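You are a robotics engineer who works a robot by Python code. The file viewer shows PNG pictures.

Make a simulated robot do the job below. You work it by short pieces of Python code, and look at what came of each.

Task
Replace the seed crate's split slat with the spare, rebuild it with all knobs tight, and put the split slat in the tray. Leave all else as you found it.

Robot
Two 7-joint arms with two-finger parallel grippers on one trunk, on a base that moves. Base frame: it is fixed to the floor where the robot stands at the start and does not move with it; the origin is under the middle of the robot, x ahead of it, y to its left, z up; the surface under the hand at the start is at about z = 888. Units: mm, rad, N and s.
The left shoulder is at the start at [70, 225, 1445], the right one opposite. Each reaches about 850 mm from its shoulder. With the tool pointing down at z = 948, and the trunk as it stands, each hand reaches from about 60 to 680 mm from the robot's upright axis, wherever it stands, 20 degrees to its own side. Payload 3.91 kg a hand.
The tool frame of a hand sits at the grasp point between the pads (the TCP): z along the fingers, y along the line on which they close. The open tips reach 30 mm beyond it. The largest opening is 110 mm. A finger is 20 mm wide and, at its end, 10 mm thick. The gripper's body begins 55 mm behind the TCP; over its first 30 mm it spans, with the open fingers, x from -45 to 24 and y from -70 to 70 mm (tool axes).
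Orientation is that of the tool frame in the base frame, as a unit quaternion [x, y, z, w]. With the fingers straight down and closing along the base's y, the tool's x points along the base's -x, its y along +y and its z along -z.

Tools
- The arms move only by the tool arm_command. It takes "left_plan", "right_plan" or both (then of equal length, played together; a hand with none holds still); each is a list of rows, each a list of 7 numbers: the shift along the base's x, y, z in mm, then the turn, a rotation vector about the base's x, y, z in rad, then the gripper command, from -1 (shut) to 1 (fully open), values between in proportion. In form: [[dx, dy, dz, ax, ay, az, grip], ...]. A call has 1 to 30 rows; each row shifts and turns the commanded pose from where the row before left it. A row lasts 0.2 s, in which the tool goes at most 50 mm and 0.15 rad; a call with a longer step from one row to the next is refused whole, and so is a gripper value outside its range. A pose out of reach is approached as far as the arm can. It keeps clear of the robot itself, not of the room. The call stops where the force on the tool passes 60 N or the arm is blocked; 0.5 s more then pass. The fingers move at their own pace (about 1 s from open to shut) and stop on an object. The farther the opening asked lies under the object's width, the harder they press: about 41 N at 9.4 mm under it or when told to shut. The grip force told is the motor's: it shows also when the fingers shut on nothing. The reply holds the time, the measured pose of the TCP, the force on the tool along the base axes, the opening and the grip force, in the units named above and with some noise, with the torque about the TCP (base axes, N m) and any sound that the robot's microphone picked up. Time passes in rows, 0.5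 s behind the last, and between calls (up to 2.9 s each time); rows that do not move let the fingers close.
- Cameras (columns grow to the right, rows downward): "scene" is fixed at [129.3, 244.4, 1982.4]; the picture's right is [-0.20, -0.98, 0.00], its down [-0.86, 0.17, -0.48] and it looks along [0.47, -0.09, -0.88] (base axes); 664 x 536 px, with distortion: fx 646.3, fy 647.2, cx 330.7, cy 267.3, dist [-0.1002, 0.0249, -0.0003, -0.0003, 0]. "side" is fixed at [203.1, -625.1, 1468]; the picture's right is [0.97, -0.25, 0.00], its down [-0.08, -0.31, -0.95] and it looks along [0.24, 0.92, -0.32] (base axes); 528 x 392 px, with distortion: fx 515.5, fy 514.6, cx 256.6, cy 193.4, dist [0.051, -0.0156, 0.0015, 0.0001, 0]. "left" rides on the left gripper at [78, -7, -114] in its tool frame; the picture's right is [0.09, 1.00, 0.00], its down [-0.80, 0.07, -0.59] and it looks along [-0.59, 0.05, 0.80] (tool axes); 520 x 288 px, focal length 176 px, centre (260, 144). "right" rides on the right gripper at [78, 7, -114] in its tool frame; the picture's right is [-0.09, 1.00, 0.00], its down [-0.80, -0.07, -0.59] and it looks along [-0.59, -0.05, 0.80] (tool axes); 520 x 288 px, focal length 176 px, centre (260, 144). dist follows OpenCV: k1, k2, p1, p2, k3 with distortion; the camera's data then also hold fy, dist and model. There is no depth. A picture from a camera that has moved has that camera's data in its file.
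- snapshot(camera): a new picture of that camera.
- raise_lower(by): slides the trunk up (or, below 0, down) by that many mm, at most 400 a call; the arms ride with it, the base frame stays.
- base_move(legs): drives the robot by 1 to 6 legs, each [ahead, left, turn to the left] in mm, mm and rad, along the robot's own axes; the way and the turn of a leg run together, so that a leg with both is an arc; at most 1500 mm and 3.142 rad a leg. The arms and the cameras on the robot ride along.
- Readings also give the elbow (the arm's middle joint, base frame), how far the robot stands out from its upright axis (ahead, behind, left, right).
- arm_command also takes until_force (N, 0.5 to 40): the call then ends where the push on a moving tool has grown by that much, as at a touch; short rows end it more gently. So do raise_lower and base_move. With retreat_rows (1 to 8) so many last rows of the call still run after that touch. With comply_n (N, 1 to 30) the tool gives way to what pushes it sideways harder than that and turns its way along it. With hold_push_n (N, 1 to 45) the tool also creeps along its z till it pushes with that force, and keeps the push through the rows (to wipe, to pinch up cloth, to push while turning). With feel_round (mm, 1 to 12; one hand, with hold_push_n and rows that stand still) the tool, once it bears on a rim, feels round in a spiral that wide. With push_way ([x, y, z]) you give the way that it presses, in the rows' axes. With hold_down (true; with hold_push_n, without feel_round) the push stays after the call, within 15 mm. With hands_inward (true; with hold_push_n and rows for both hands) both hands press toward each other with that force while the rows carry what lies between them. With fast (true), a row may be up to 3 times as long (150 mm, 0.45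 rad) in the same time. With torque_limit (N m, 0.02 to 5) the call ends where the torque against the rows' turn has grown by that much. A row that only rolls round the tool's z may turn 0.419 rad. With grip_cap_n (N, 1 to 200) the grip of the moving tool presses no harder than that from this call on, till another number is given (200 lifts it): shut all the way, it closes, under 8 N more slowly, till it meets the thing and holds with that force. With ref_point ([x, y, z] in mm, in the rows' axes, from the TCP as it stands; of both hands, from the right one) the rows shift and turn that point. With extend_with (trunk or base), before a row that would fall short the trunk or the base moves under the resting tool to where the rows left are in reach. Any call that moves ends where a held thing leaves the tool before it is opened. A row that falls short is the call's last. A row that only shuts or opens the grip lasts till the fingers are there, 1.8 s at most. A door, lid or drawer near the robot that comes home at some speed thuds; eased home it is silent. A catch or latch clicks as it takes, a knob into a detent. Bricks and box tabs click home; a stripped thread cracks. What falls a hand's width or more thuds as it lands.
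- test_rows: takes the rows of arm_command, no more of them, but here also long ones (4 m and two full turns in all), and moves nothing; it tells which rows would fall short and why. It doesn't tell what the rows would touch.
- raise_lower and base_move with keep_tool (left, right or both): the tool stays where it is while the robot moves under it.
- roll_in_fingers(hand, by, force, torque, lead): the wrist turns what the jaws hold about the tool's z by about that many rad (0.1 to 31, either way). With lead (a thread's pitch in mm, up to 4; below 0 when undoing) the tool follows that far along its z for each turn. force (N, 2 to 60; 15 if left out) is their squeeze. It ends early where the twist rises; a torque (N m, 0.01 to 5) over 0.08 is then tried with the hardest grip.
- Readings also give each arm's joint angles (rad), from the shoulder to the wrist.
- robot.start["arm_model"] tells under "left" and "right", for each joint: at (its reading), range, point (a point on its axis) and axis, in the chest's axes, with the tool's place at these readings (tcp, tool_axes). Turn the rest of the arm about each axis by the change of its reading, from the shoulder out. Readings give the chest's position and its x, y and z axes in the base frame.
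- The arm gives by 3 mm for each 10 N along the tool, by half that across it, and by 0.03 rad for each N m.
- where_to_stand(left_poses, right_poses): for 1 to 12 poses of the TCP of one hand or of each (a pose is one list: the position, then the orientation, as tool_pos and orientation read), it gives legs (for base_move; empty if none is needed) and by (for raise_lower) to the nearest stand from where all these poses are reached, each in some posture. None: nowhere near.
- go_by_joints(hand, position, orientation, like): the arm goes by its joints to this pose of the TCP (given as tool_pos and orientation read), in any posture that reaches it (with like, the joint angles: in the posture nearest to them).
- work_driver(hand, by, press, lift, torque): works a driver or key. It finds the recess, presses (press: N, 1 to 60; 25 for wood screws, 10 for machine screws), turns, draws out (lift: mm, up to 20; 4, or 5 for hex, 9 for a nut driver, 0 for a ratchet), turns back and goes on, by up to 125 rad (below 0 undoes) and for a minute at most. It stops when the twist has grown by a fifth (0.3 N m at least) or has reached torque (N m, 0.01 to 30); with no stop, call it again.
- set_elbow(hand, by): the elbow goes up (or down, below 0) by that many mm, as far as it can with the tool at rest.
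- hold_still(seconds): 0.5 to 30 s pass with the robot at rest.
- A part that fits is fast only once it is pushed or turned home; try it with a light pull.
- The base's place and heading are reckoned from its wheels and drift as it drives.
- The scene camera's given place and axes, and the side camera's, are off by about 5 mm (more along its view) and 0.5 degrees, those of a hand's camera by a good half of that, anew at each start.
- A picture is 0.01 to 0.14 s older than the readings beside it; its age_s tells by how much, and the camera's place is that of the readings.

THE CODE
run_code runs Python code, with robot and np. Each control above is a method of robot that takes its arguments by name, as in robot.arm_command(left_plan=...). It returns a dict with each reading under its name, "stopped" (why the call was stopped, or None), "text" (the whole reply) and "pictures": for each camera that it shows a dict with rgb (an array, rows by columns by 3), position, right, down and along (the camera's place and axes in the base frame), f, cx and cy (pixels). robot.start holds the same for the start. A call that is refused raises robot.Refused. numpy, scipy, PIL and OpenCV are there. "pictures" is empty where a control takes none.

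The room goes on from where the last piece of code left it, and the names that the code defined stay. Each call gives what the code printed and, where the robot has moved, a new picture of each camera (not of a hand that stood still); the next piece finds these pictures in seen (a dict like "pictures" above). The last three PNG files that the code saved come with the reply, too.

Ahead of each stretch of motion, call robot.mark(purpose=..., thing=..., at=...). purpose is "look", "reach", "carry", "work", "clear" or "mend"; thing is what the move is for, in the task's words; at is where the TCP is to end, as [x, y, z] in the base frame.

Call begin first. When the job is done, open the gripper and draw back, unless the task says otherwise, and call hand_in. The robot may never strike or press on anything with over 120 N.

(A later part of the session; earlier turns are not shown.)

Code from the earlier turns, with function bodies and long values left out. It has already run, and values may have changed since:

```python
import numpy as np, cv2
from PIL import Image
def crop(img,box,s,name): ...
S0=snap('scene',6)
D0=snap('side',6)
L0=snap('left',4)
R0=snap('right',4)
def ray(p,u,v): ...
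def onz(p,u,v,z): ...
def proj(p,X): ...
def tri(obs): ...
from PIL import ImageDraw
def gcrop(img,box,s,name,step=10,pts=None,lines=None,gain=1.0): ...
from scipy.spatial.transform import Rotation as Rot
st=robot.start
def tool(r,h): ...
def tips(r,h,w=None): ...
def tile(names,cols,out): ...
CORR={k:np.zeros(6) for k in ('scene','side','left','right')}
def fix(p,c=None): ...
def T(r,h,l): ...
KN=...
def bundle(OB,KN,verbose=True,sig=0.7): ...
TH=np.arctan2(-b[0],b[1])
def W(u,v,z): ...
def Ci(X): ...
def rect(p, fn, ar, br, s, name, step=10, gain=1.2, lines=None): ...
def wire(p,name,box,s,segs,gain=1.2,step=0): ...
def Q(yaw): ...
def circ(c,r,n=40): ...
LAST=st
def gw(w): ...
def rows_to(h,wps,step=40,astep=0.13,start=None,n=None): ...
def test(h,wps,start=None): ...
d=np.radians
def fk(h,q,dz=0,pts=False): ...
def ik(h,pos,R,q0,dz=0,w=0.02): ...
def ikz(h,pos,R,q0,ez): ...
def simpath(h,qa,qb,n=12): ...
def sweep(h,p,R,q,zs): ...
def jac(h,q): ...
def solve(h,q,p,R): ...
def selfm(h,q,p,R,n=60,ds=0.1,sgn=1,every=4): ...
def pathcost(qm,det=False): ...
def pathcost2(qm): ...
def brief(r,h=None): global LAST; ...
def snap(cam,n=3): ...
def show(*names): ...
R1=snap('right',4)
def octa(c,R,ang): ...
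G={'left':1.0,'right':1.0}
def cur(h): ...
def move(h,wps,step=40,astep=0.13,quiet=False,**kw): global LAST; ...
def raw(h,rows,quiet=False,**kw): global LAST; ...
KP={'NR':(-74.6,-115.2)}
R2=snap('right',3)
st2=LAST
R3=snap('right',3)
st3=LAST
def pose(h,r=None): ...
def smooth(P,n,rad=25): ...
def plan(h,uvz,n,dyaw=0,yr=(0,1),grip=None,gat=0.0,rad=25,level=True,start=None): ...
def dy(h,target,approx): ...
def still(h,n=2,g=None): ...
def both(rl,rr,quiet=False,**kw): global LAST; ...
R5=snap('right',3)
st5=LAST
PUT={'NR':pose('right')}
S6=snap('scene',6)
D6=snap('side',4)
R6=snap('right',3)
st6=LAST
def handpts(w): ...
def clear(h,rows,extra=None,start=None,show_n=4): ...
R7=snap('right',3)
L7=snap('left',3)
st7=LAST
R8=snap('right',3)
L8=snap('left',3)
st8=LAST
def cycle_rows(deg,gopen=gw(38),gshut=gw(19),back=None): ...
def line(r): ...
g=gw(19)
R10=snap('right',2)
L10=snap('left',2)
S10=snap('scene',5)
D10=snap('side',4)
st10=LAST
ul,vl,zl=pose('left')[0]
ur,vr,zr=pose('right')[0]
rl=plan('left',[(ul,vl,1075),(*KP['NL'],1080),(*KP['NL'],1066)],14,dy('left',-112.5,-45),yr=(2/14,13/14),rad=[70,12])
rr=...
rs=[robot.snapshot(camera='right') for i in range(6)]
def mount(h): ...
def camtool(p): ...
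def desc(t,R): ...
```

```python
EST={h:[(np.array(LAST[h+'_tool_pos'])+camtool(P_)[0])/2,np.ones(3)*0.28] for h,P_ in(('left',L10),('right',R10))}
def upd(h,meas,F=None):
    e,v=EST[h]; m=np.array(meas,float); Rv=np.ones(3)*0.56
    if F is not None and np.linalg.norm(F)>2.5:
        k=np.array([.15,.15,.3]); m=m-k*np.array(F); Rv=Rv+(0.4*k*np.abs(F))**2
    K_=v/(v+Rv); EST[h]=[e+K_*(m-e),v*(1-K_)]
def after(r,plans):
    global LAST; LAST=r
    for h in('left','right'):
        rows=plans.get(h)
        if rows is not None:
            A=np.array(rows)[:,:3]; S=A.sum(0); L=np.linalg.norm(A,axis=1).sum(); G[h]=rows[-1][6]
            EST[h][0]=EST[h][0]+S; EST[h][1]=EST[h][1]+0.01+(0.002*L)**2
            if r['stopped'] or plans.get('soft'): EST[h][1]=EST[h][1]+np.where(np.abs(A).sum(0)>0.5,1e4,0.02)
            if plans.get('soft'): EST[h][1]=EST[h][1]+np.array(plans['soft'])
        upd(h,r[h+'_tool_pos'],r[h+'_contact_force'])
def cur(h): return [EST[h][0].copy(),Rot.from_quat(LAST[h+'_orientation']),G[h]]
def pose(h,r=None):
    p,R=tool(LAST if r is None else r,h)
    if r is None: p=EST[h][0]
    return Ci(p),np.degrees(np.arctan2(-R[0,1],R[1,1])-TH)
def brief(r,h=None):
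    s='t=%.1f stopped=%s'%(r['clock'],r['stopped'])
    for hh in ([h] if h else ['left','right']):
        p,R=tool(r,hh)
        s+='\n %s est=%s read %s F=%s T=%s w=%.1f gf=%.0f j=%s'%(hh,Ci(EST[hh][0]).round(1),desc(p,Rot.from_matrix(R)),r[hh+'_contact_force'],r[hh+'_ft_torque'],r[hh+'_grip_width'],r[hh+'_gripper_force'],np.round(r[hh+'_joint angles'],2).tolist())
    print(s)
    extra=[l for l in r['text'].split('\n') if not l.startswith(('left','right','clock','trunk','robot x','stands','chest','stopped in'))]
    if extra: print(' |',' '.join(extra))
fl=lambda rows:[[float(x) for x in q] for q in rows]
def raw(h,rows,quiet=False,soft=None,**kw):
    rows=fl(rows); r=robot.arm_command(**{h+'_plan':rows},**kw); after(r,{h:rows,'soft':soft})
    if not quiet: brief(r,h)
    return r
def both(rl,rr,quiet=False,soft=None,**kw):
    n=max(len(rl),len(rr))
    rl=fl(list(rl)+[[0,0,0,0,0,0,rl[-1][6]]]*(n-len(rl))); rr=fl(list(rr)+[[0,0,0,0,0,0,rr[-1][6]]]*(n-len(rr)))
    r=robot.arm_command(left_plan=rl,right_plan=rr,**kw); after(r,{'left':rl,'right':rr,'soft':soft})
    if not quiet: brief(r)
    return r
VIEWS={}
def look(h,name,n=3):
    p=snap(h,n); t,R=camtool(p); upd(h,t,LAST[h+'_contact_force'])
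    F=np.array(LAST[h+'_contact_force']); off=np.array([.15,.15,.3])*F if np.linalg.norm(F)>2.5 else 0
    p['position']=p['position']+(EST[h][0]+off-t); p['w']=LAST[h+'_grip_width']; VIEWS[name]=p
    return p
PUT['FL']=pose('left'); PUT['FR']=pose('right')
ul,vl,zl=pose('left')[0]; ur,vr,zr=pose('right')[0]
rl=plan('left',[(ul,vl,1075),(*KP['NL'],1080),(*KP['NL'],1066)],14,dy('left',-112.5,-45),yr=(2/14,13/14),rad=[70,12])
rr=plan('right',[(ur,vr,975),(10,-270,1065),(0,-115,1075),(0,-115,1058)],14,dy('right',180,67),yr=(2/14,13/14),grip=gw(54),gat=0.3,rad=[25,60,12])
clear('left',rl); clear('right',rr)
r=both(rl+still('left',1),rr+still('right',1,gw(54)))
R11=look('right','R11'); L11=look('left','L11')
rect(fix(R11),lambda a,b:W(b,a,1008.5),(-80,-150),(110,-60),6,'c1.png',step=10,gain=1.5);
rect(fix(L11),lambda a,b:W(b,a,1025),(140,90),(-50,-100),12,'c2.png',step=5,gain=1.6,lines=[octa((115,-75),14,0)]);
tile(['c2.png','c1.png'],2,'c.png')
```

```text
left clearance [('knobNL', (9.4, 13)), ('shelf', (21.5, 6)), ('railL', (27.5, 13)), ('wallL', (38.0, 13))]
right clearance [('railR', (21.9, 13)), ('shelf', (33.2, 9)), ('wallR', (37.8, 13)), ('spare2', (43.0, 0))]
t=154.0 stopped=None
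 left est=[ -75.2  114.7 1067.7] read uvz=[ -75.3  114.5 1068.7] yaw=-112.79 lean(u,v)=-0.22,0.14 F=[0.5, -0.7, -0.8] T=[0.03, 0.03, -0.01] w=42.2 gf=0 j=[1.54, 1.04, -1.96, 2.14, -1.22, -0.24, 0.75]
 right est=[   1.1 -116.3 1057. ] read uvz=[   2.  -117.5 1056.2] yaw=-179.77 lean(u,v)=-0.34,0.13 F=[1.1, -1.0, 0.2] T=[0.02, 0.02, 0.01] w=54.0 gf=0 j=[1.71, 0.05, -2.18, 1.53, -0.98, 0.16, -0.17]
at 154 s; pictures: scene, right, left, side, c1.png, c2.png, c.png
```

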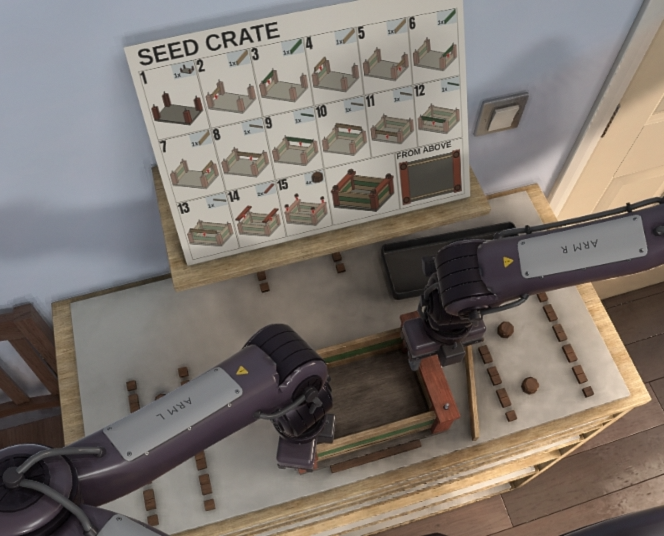

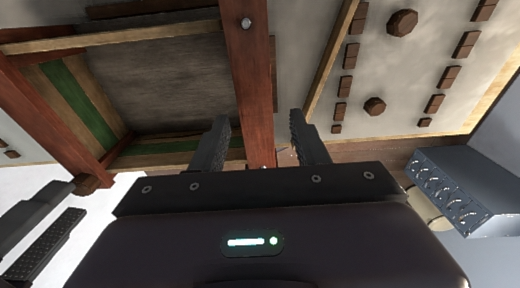

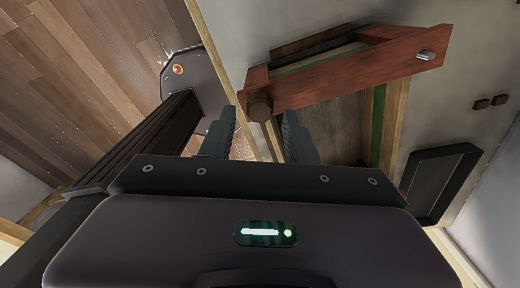

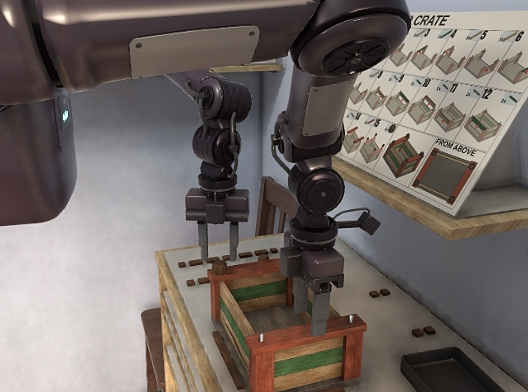

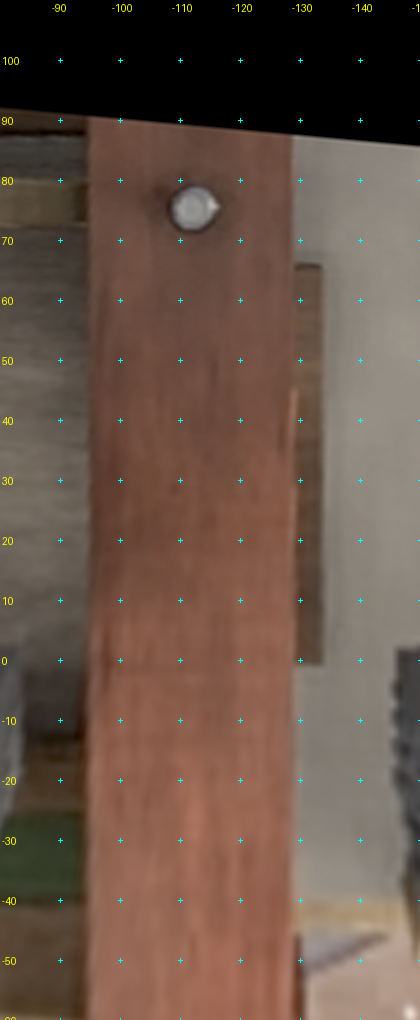

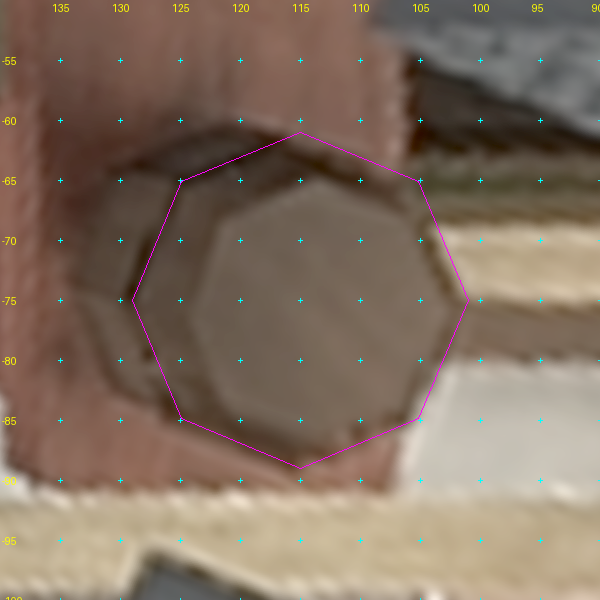

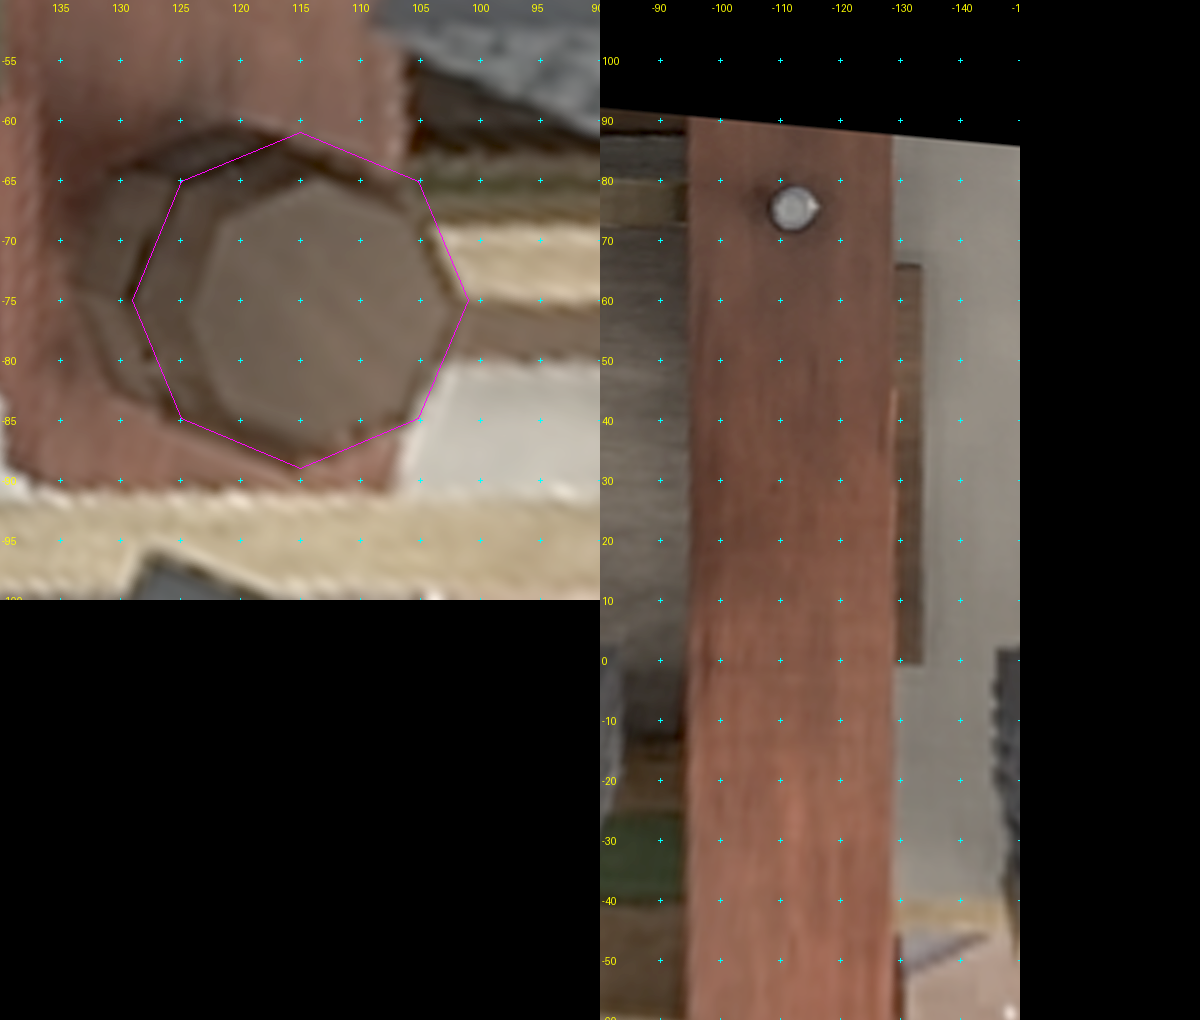

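```python
from scipy.ndimage import map_coordinates
S11=snap('scene',4); D11=snap('side',4); st11=LAST
for n,P_,s_ in (('R0',R0,st),('R1',R1,None),('R2',R2,st2),('R3',R3,st3),('R5',R5,st5),('R6',R6,st6),('R7',R7,st7),('R8',R8,st8),('R10',R10,st10),('L0',L0,st),('L7',L7,st7),('L8',L8,st8),('L10',L10,st10)):
    if n in VIEWS: continue
    h=P_['cam']; p=dict(P_)
    if s_ is not None: p['position']=p['position']+(np.array(s_[h+'_tool_pos'])-camtool(P_)[0])/2; p['w']=s_[h+'_grip_width']
    else: p['w']=110.2
    VIEWS[n]=p
for n,P_,s_ in (('S0',S0,st),('D0',D0,st),('S6',S6,st6),('D6',D6,st6),('S10',S10,st10),('D10',D10,st10),('S11',S11,st11),('D11',D11,st11)):
    P_['st']=s_; VIEWS[n]=P_
PAR=dict(cu=0,cv=0,cth=0,su=75,sv=115,ph=15,zf=914,zp=998,zr=1008.3,rl=95,rw=17,t=4,bu=90,bv=130,zm=898,zb=904,
         Ru=-81,Rv=-245.5,Rth=0,Rd=150,Lu=-84,Lv=282,Lth=0,Ld=93,bp=42,bg=4.8,bl=16,bw=8,fx=9.6)
def frame(cu,cv,th): 
    a=TH+th; c,s=np.cos(a),np.sin(a); return np.array([[c,-s,0],[s,c,0],[0,0,1]]),W(cu,cv,0)
def model(P,state,off=(0,0,0)):
    """list of (name,R,o,lo,hi,fit)"""
    Rc,oc=frame(P['cu']+off[0],P['cv']+off[1],d(P['cth']+off[2])); B=[]
    su,sv,ph,t=P['su'],P['sv'],P['ph'],P['t']; hs=(P['zp']-P['zf'])/3
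    add=lambda n,lo,hi,fit=True,R=Rc,o=oc:B.append((n,R,o,np.array(lo,float),np.array(hi,float),fit))
    add('base',(-P['bu'],-P['bv'],P['zm']),(P['bu'],P['bv'],P['zf']),False)
    for n,(a,b) in dict(NR=(-1,-1),FR=(1,-1),NL=(-1,1),FL=(1,1)).items():
        add('post'+n,(a*su-ph,b*sv-ph,P['zf']),(a*su+ph,b*sv+ph,P['zp']))
        if n in state: add('knob'+n,(a*su-15,b*sv-15,P['zr']),(a*su+15,b*sv+15,P['zr']+26),False)
        else: add('stud'+n,(a*su-4,b*sv-4,P['zp']),(a*su+4,b*sv+4,1023),False)
    for k in range(3):
        z0,z1=P['zf']+k*hs,P['zf']+(k+1)*hs
        if 'n%d'%k in state: add('sN%d'%k,(-su-t,-sv+ph,z0),(-su+t,sv-ph,z1))
        add('sF%d'%k,(su-t,-sv+ph,z0),(su+t,sv-ph,z1))
        add('sR%d'%k,(-su+ph,-sv-t,z0),(su-ph,-sv+t,z1)); add('sL%d'%k,(-su+ph,sv-t,z0),(su-ph,sv+t,z1))
    for n,b in(('rR',-1),('rL',1)):
        if n in state: add(n,(-P['rl'],b*sv-P['rw'],P['zp']),(P['rl'],b*sv+P['rw'],P['zr']))
    for s,sg in(('R',-1),('L',1)):
        R,o=frame(P[s+'u'],P[s+'v'],d(P[s+'th']))
        for row in(0,1):
            v=sg*row*P[s+'d']
            for k in range(7):
                u0=(k-1)*P['bp']+P['bg'] if k>0 else -P['bg']-P['bl']; u1=k*P['bp']-P['bg'] if k<6 else 5*P['bp']+P['bg']+P['bl']
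                add('b%s%d%d'%(s,row,k),(u0,v-P['bw'],P['zm']),(u1,v+P['bw'],P['zb']),True,R,o)
    if 'spare' in state:
        R,o=frame(-17,-199.5,d(-17)); add('spare',(-110,-7,898),(110,7,928),False,R,o)
    return B
EI=[((0,0,0),(1,0,0)),((0,1,0),(1,1,0)),((0,0,1),(1,0,1)),((0,1,1),(1,1,1)),((0,0,0),(0,1,0)),((1,0,0),(1,1,0)),((0,0,1),(0,1,1)),((1,0,1),(1,1,1)),((0,0,0),(0,0,1)),((1,0,0),(1,0,1)),((0,1,0),(0,1,1)),((1,1,0),(1,1,1))]
def hit(o,X,R,ob,lo,hi,eps=0.35):
    o2=(o-ob)@R; D=(X-ob)@R-o2
    with np.errstate(divide='ignore',invalid='ignore'):
        t0=(lo+eps-o2)/D; t1=(hi-eps-o2)/D
    tn=np.minimum(t0,t1).max(1); tf=np.maximum(t0,t1).min(1)
    return (tn<tf)&(tn<0.999)&(tf>0)
def handboxes(t,R,w,own=False):
    B=[(R,t,np.array([-13,w/2-3,-60.]),np.array([13,w/2+19,33.])),(R,t,np.array([-13,-w/2-19,-60.]),np.array([13,-w/2+3,33.])),(R,t,np.array([-48,-74,-105.]),np.array([27,74,-52.]))]
    if not own: B+=[(R,t,np.array([-45,-45,-230.]),np.array([45,45,-100.])),(R,t,np.array([40,-25,-150.]),np.array([104,25,-98.]))]
    return B
def occl(p,pf,X,B):
    o=pf['position']; m=np.zeros(len(X),bool)
    for b in B: m|=hit(o,X,*b[1:5])
    for b in p.get('extra',[]): m|=hit(o,X,*b)
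    if p['cam'] in('left','right'):
        t,R=camtool(p)
        for b in handboxes(t,R.as_matrix(),p['w'],True): m|=hit(o,X,*b)
        m|=proj(pf,X)[:,1]>152
    else:
        s=p['st']
        for h in('left','right'):
            t,R=tool(s,h)
            for b in handboxes(t,R,s[h+'_grip_width']): m|=hit(o,X,*b)
            J=fk(h,s[h+'_joint angles'],0,True); D=X-o; D=D/np.linalg.norm(D,axis=1)[:,None]
            for a,b in((1,3),(3,4),(4,5)):
                for f in np.linspace(0,1,9):
                    c=J[a]+(J[b]-J[a])*f-o; m|=np.linalg.norm(c-(D@c)[:,None]*D,axis=1)<(72 if a<4 else 58)
    return m
def bpts(B,idx,fr):
    LO=np.array([b[3] for b in B])[idx]; HI=np.array([b[4] for b in B])[idx]; Rs=np.array([b[1] for b in B])[idx]; O=np.array([b[2] for b in B])[idx]
    return np.einsum('nij,nj->ni',Rs,LO+(HI-LO)*fr)+O
def edgesearch(img,uv,nrm,rng):
    s=np.arange(-rng-1,rng+1.01,0.25); tan=np.stack([-nrm[:,1],nrm[:,0]],1); I=(img/255.)**1.0; prof=0
    for k in(-1,0,1):
        Pp=uv[:,None,:]+s[None,:,None]*nrm[:,None,:]+k*tan[:,None,:]
        prof=prof+np.stack([map_coordinates(I[...,c],[Pp[...,1],Pp[...,0]],order=3,mode='nearest') for c in range(3)],-1)/3
    g=np.linalg.norm(prof[:,4:]-prof[:,:-4],axis=2); s2=s[2:-2]
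    g2=g*np.exp(-0.5*(s2/(rng*1.2))**2); k=g2.argmax(1); ok=(k>1)&(k<len(s2)-2); k=np.clip(k,1,len(s2)-2); i=np.arange(len(k))
    a,b,c=g[i,k-1],g[i,k],g[i,k+1]; den=a-2*b+c; dl=np.where(den<-1e-9,0.5*(a-c)/np.minimum(den,-1e-9),0).clip(-1,1)
    return s2[k]+0.25*dl,b,ok
def collect(p,pf,B,rng,gmin=0.045,sp=3.0):
    idx=[];fr=[];dr=[]
    H,Wd=p['rgb'].shape[:2]
    for i,b in enumerate(B):
        if not b[5]: continue
        for e0,e1 in EI:
            e0=np.array(e0,float); e1=np.array(e1,float)
            if b[0][0]=='b' and e0[2]==0: continue
            ends=bpts(B,[i,i],np.array([e0,e1]))
            if ((ends-pf['position'])@pf['along']).min()<30: continue
            L=np.linalg.norm(np.diff(proj(pf,ends),axis=0)); n=int(min(L/sp,40))
            if L<6: continue
            mg=min(2.5/L,0.4)
            for f in np.linspace(mg,1-mg,max(n,2)): idx.append(i); fr.append(e0+(e1-e0)*f); dr.append((e1-e0)*0.01)
    idx=np.array(idx);fr=np.array(fr);dr=np.array(dr)
    X=bpts(B,idx,fr); uv=proj(pf,X); t=proj(pf,bpts(B,idx,fr+dr))-uv; t/=np.linalg.norm(t,axis=1)[:,None]; nr=np.stack([t[:,1],-t[:,0]],1)
    m=(uv[:,0]>4)&(uv[:,0]<Wd-5)&(uv[:,1]>4)&(uv[:,1]<H-5)&~occl(p,pf,X,B)
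    idx,fr,uv,nr=idx[m],fr[m],uv[m],nr[m]
    s,g,ok=edgesearch(p['rgb'],uv,nr,rng); ok&=g>gmin
    return dict(idx=idx[ok],fr=fr[ok],m=(uv+s[:,None]*nr)[ok],n=nr[ok],g=g[ok],all=uv)
ALLK={'NR','FR','NL','FL'}; BASE={'n0','n1','n2','rR','rL','spare'}
for n,p in VIEWS.items():
    k=int(n[1:]); p['state']=BASE|(ALLK if k<=5 else {'FR','NL','FL'} if k<=9 else {'NL'}); p['ep']=0 if k<=2 else 1 if k<=7 else 2
VO={n:np.zeros(6) for n in VIEWS}; EP={0:np.zeros(3),1:np.zeros(3),2:np.zeros(3)}
def vfix(n,c=None,vo=None):
    p=VIEWS[n]; q=fix(p,c); vo=VO.get(n,np.zeros(6)) if vo is None else vo
    if p['cam'] in('left','right'):
        Rr=Rot.from_rotvec(vo[3:]).as_matrix(); q['position']=q['position']+vo[:3]
        for k in('right','down','along'): q[k]=Rr@q[k]
    return q
def overlay(n,box,s,name,gain=1.3,rng=1.5):
    p=VIEWS[n]; pf=vfix(n); B=model(PAR,p['state'],EP[p['ep']]); C=collect(p,pf,B,rng,sp=1.5)
    gcrop(p['rgb'],box,s,name,step=0,gain=gain); im=Image.open(name).copy(); dd=ImageDraw.Draw(im)
    for u,v in C['all']:
        x,y=(u-box[0]+.5)*s,(v-box[1]+.5)*s; dd.rectangle([x-.5,y-.5,x+.5,y+.5],fill=(0,255,255))
    im.save(name)
overlay('R11',(0,0,520,170),3,'a.png'); overlay('S10',(110,260,620,530),3,'b.png'); overlay('L11',(200,0,520,170),4.5,'c.png')
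```

```text
at 154 s; pictures: a.png, b.png, c.png
```

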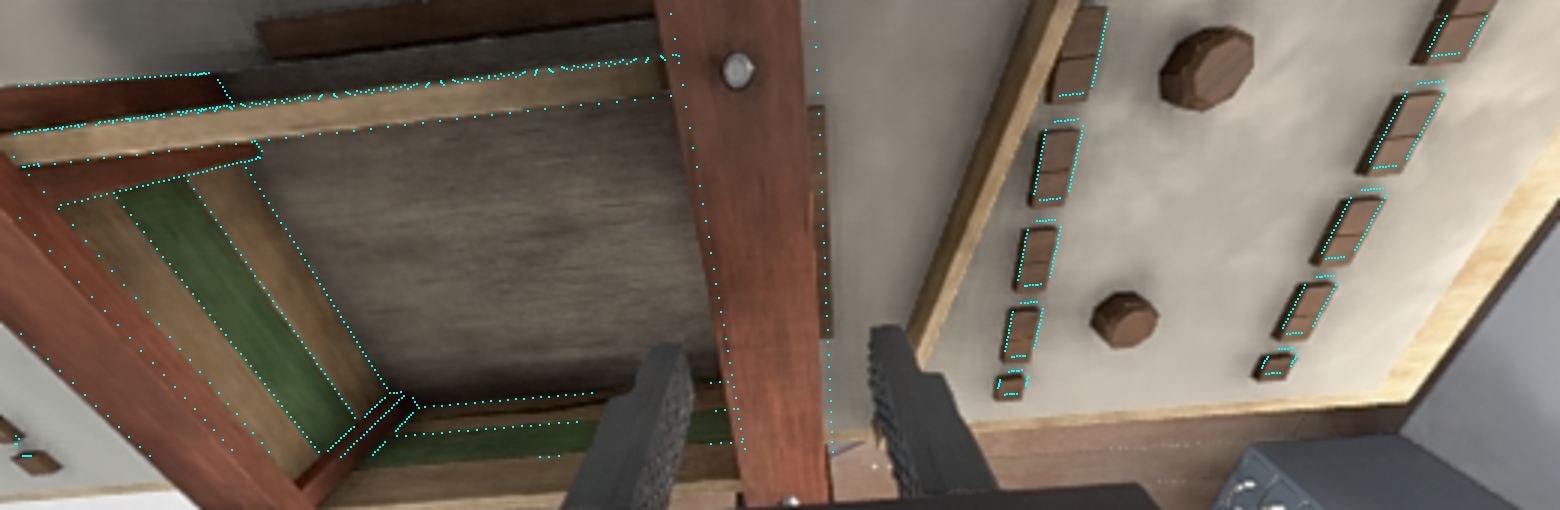

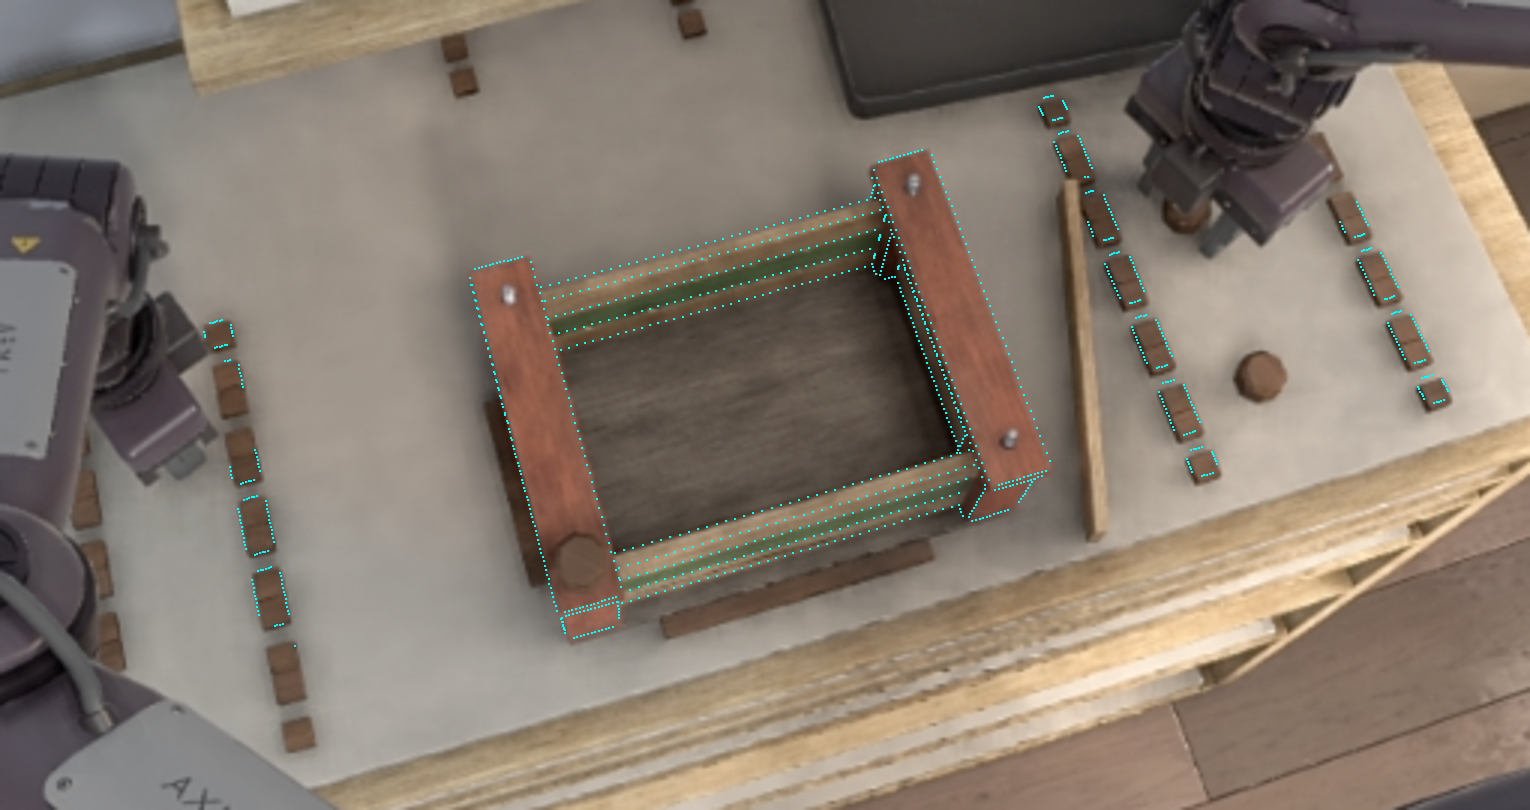

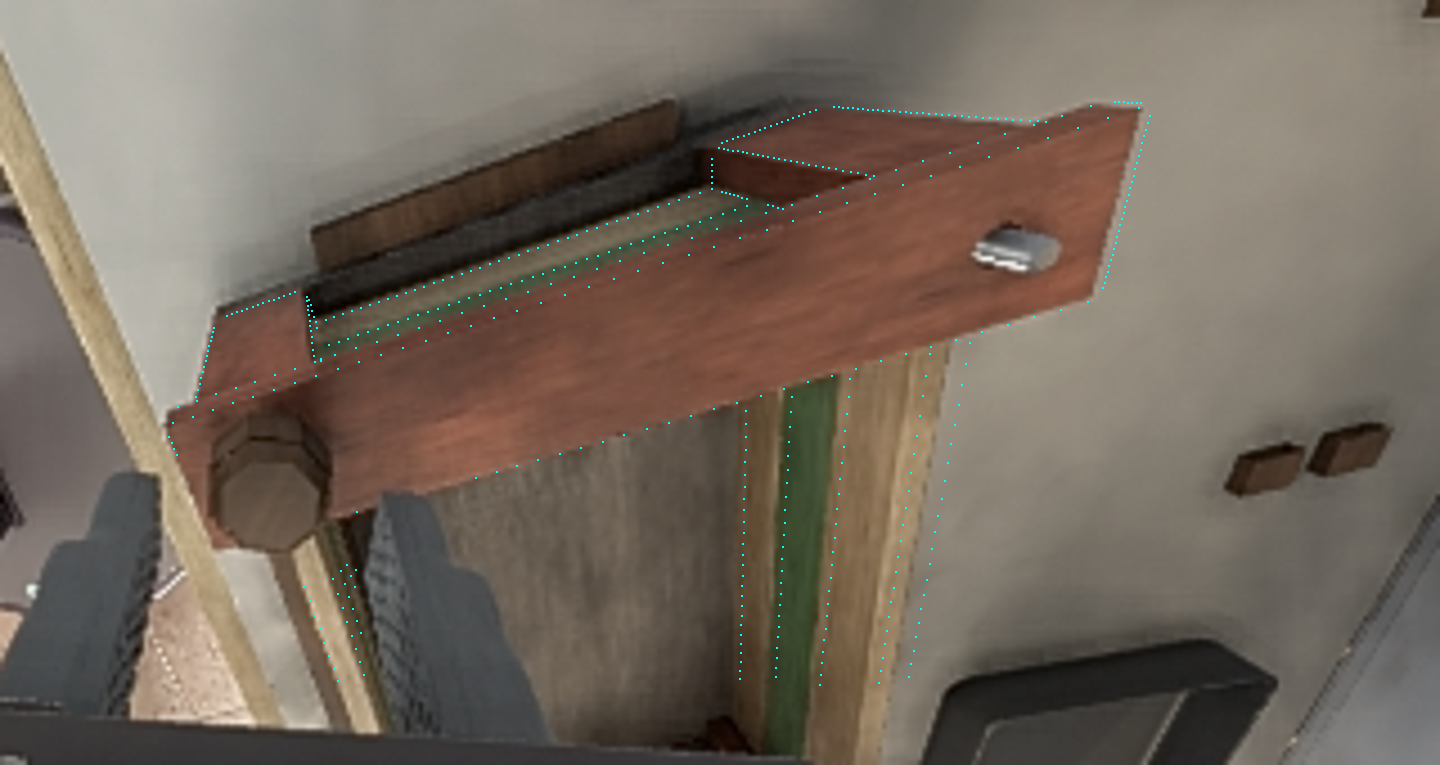

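```python
import time
FING={'right':[(322.3,105.6),(319.5,124.5),(196.3,116.7),(202,134.3)],'left':[(321.7,111.8),(316.3,129.7),(195.3,101.7),(198.5,121.3)]}
KNF=[k for k in KN if k[0]['cam'] in('scene','side')]
def fitall(names,rng,pkeys,fitcorr=True,fitep=(),iters=4,vsig=0.5,verbose=True):
    data={n:collect(VIEWS[n],vfix(n),model(PAR,VIEWS[n]['state'],EP[VIEWS[n]['ep']]),rng) for n in names}
    cams=list(CORR); hv=[n for n in names if VIEWS[n]['cam'] in('left','right')]
    x=np.concatenate([[PAR[k] for k in pkeys]]+([CORR[c] for c in cams] if fitcorr else [])+[VO[n] for n in hv]+[EP[e] for e in fitep])
    def unpack(x):
        P=dict(PAR); P.update(zip(pkeys,x)); i=len(pkeys); C=dict(CORR); V=dict(VO); E_=dict(EP)
        if fitcorr:
            for c in cams: C[c]=x[i:i+6]; i+=6
        for n in hv: V[n]=x[i:i+6]; i+=6
        for e in fitep: E_[e]=x[i:i+3]; i+=3
        return P,C,V,E_
    mc={}
    def res(x,only=None):
        P,C,V,E_=unpack(x); out={}
        for n in (names if only is None else only):
            p=VIEWS[n]; D=data[n]
            if len(D['idx'])==0: out[n]=np.zeros(0); continue
            key=(tuple(P.values()),frozenset(p['state']),tuple(E_[p['ep']]))
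            if key not in mc: mc[key]=model(P,p['state'],E_[p['ep']])
            uv=proj(vfix(n,C[p['cam']],V.get(n)),bpts(mc[key],D['idx'],D['fr']))
            out[n]=((uv-D['m'])*D['n']).sum(1)
        pr=[]
        if fitcorr:
            for c in cams: pr+=list(C[c]/(np.array([5,5,8,.009,.009,.009]) if c in('scene','side') else np.array([3,3,3,.005,.005,.005])))
            for h,p in(('right',R0),('left',L0)):
                t,R=camtool(p); L=np.array([(P['fx'],55,30),(-P['fx'],55,30),(P['fx'],-55,30),(-P['fx'],-55,30)])
                pr+=list((proj(fix(p,C[h]),t+R.apply(L))-FING[h]).ravel()/0.6)
            for p,X,uv,s in KNF: pr+=list((proj(fix(p,C[p['cam']]),X)[0]-uv)/1.2)
        for n in hv: pr+=list(V[n]/np.array([vsig,vsig,vsig,.0012,.0012,.0012]))
        for e in fitep: pr+=list(E_[e]/np.array([1.,1.,.4]))
        return out,np.array(pr)
    cat=lambda o,pr:np.concatenate([o[n] for n in names]+[pr])
    for it in range(iters):
        o,pr=res(x); r0=cat(o,pr); ne=len(r0)-len(pr); J=np.zeros((len(r0),len(x)))
        v0=len(pkeys)+(24 if fitcorr else 0)
        for j in range(len(x)):
            dx=np.zeros(len(x)); dx[j]=1e-4
            only=[hv[(j-v0)//6]] if v0<=j<v0+6*len(hv) else None
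            o2,p2=res(x+dx,only); o3=dict(o); o3.update(o2); J[:,j]=(cat(o3,p2)-r0)/1e-4
        dx=np.zeros(len(x)); c=max(0.4,rng*0.25)
        for k in range(6):
            r=r0+J@dx; w=np.ones(len(r)); w[:ne]=1/(1+(r[:ne]/c)**2)**1.5/1.0**2
            Hh=J.T@(J*w[:,None])+1e-4*np.eye(len(x)); dx=np.linalg.solve(Hh,-J.T@(w*r0))
        x=x+dx
        if np.abs(dx).max()<0.02: break
    P,C,V,E_=unpack(x); PAR.update(P); CORR.update(C); VO.update(V); EP.update(E_)
    o,pr=res(x)
    if verbose:
        print({k:round(float(PAR[k]),2) for k in pkeys})
        if fitcorr:
            for c in cams: print(c,CORR[c][:3].round(1),np.degrees(CORR[c][3:]).round(2))
            print('fing',(pr[24:40]*0.6).round(1))
        for n in names: print(n,len(o[n]),'med %.2f'%np.median(np.abs(o[n])) if len(o[n]) else '',VO[n][:3].round(1) if n in hv else '',np.degrees(VO[n][3:]).round(2) if n in hv else '')
        print({e:EP[e].round(2) for e in fitep})
t0=time.time()
names=list(VIEWS)
fitall(names,4,['cu','cv','cth','Ru','Rv','Rth','Lu','Lv','Lth','Ld'],iters=2,verbose=False)
fitall(names,3,['cu','cv','cth','Ru','Rv','Rth','Lu','Lv','Lth','Ld','Rd','zf','zp','zr','zb'],iters=2,verbose=False)
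print(time.time()-t0)
```

```text
9.05370807647705
at 154 s; pictures: none, as the robot has not moved
```

```python
pk=[k for k in PAR if k not in('bu','bv','zm','fx')]
fitall(names,2,pk,fitep=(1,2),iters=2,verbose=False)
fitall(names,1.5,pk,fitep=(1,2),iters=2)
overlay('R11',(0,0,520,170),3,'a.png'); overlay('D11',(160,240,400,392),6,'b.png'); overlay('L11',(200,0,520,170),4.5,'c.png')
```

```text
{'cu': 1.2, 'cv': 0.4, 'cth': 0.0, 'su': 74.8, 'sv': 114.86, 'ph': 14.64, 'zf': 912.77, 'zp': 996.75, 'zr': 1008.99, 'rl': 94.41, 'rw': 16.78, 't': 3.71, 'zb': 905.32, 'Ru': -83.9, 'Rv': -244.17, 'Rth': -0.02, 'Rd': 149.68, 'Lu': -84.4, 'Lv': 283.45, 'Lth': 0.03, 'Ld': 93.55, 'bp': 41.89, 'bg': 4.33, 'bl': 17.19, 'bw': 7.93}
scene [ 7.2 -6.9 -6.2] [-0.29 -0.01 -0.14]
side [-0.3  3.6 -1.6] [-0.29  0.09  0.04]
left [1.  1.4 2.7] [-0.08 -0.18  0.27]
right [ 0.2 -1.5  2.1] [0.13 0.03 0.38]
fing [-0.9  0.1 -0.5  0.5  0.3 -0.2  0.7  0.1 -0.1 -0.1 -0.6  0.3  0.8  0.5
  0.4  0.5]
R11 824 med 0.24 [ 0.2 -0.  -0.4] [ 0.04 -0.02 -0.05]
L11 424 med 0.20 [-0.1  0.4  0. ] [-0.    0.01 -0.02]
R0 628 med 0.24 [-0.1  0.3  0.2] [0.05 0.01 0.01]
R1 517 med 0.27 [ 1.   0.1 -0.4] [ 0.03 -0.05 -0.07]
R2 549 med 0.19 [-0.1  0.3  0.1] [ 0.03 -0.    0.02]
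R3 418 med 0.19 [-0.   0.6 -0. ] [ 0.02 -0.01  0.03]
R5 688 med 0.21 [ 0.1 -0.3  0.5] [-0.02 -0.   -0.02]
R6 253 med 0.17 [-0.3  0.5  0.5] [ 0.02  0.03 -0.02]
R7 744 med 0.20 [ 0.   0.2 -0.5] [-0.02  0.02  0.02]
R8 271 med 0.29 [ 0.2 -0.5  0.2] [-0.03  0.    0.03]
R10 146 med 0.27 [ 0.1 -1.1  0.2] [-0.04 -0.01  0.04]
L0 630 med 0.14 [-0.4  0.1 -0.2] [ 0.02  0.04 -0.05]
L7 416 med 0.17 [-0.3 -0.1  0.1] [-0.04  0.02 -0.01]
L8 493 med 0.17 [-0.7 -0.   0.1] [0.   0.08 0.05]
L10 263 med 0.30 [-0.1 -0.5 -0.1] [-0.03  0.01 -0.01]
S0 915 med 0.16  
D0 219 med 0.20  
S6 984 med 0.16  
D6 25 med 0.24  
S10 1045 med 0.21  
D10 791 med 0.23  
S11 503 med 0.17  
D11 639 med 0.23  
{1: array([-0.62, -0.14, -0.25]), 2: array([-0.88,  0.32,  0.09])}
at 154 s; pictures: a.png, b.png, c.png
```

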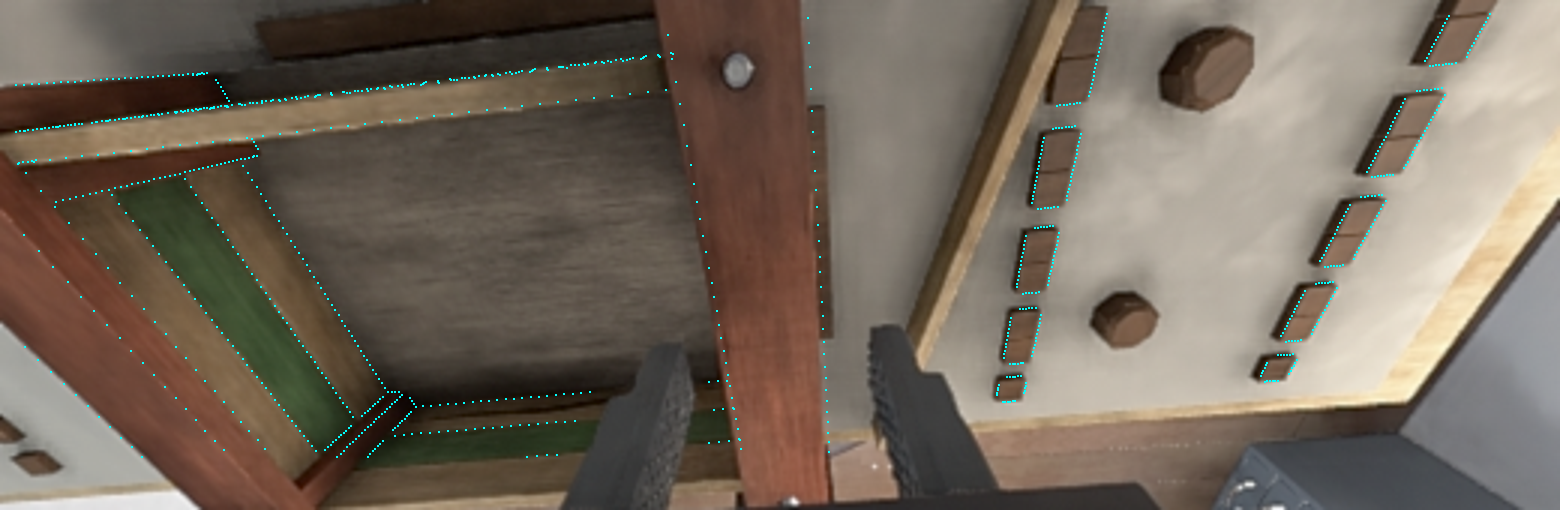

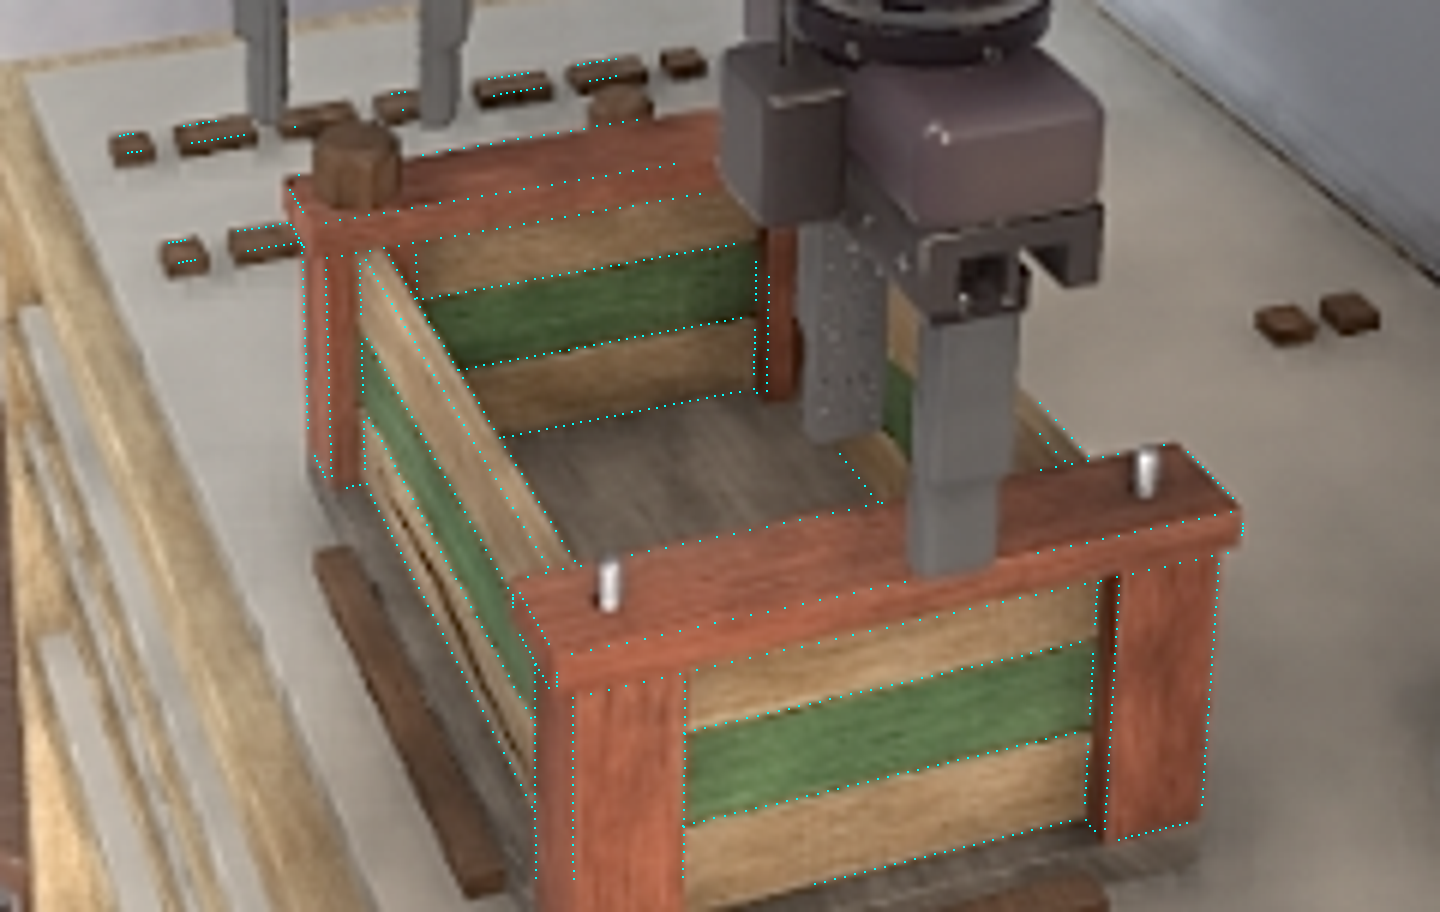

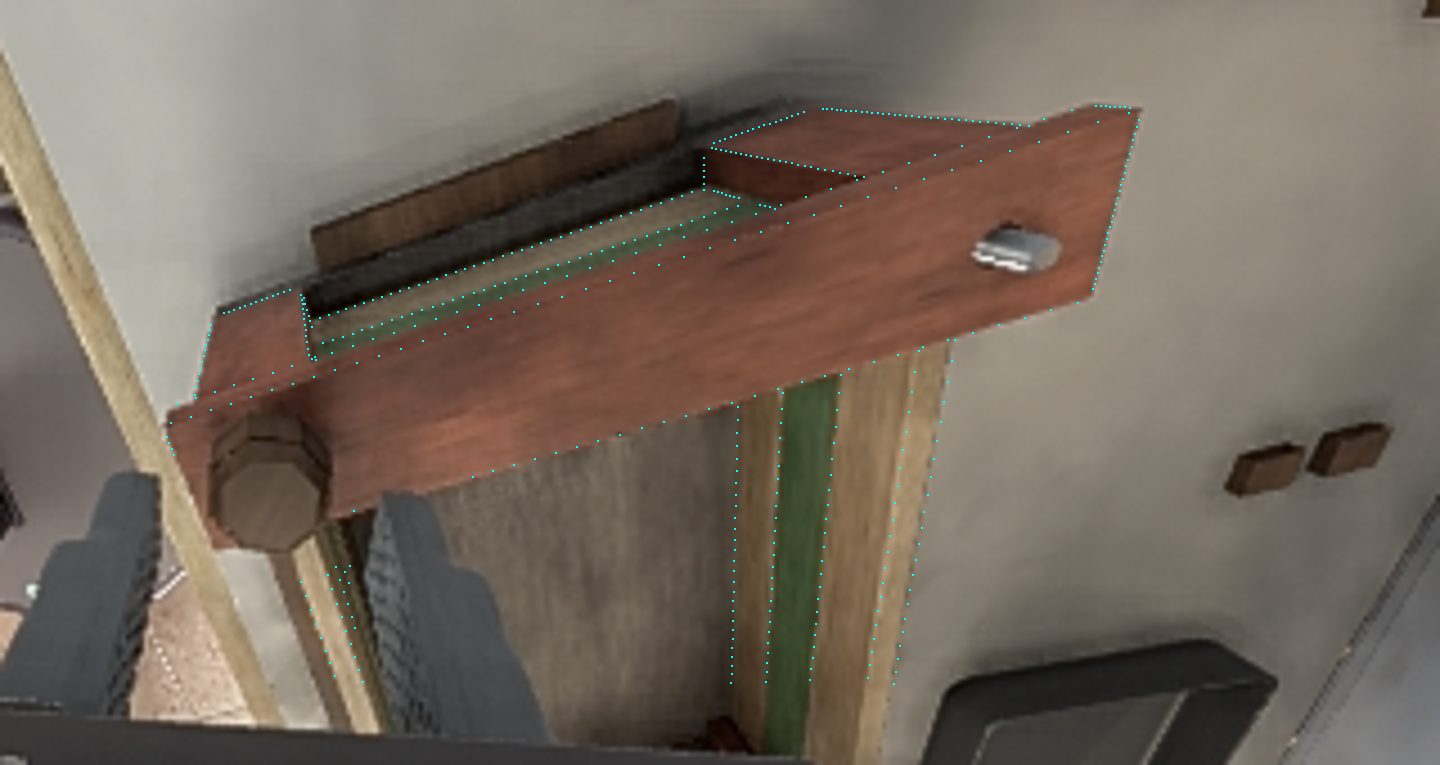

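```python
def prof_edges(n,fn,ar,brange,expect,rng=3):
    """edge positions along a (mm), averaged over b"""
    pf=vfix(n); A=np.arange(ar[0],ar[1],0.1); Bv=np.linspace(*brange,25)
    X=np.array([[fn(a,b) for a in (A[0],A[-1])] for b in Bv]); f=((A-A[0])/(A[-1]-A[0]))[None,:,None]
    X=X[:,:1]*(1-f)+X[:,1:]*f; uv=proj(pf,X.reshape(-1,3))
    I=np.stack([map_coordinates(VIEWS[n]['rgb'][...,c].astype(float),[uv[:,1],uv[:,0]],order=3,mode='nearest') for c in range(3)],-1).reshape(len(Bv),len(A),3).mean(0)
    g=np.linalg.norm(I[8:]-I[:-8],axis=1); A2=A[4:-4]; out=[]
    for e in expect:
        m=np.abs(A2-e)<rng; out.append(round(float(A2[m][g[m].argmax()]),2))
    return out
for br in ((55,70),(25,40),(-5,10),(-40,-25)):
    e=prof_edges('R11',lambda a,b:W(b,a,1009),(-140,-90),br,(-131,-97)); print(br,e,np.mean(e))
for br in ((55,70),(-5,10),(-60,-45)):
    e=prof_edges('S10',lambda a,b:W(b,a,1009),(-140,-90),br,(-131,-97)); print('S',br,e,np.mean(e))
rect(vfix('R11'),lambda a,b:W(b,a,1022),(-100,-130),(90,60),20,'c1.png',step=5,gain=1.5);
rect(vfix('L11'),lambda a,b:W(b,a,1025.5),(140,90),(-50,-100),12,'c2.png',step=5,gain=1.6,lines=[octa((115,-75),14,0)]);
tile(['c2.png','c1.png'],2,'c.png')
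```

```text
(55, 70) [-133.9, -95.7] -114.80000000000001
(25, 40) [-133.9, -95.5] -114.7
(-5, 10) [-133.9, -95.9] -114.9
(-40, -25) [-128.9, -95.5] -112.2
S (55, 70) [-130.0, -96.5] -113.25
S (-5, 10) [-130.0, -96.7] -113.35
S (-60, -45) [-130.4, -96.9] -113.65
at 154 s; pictures: c1.png, c2.png, c.png
```

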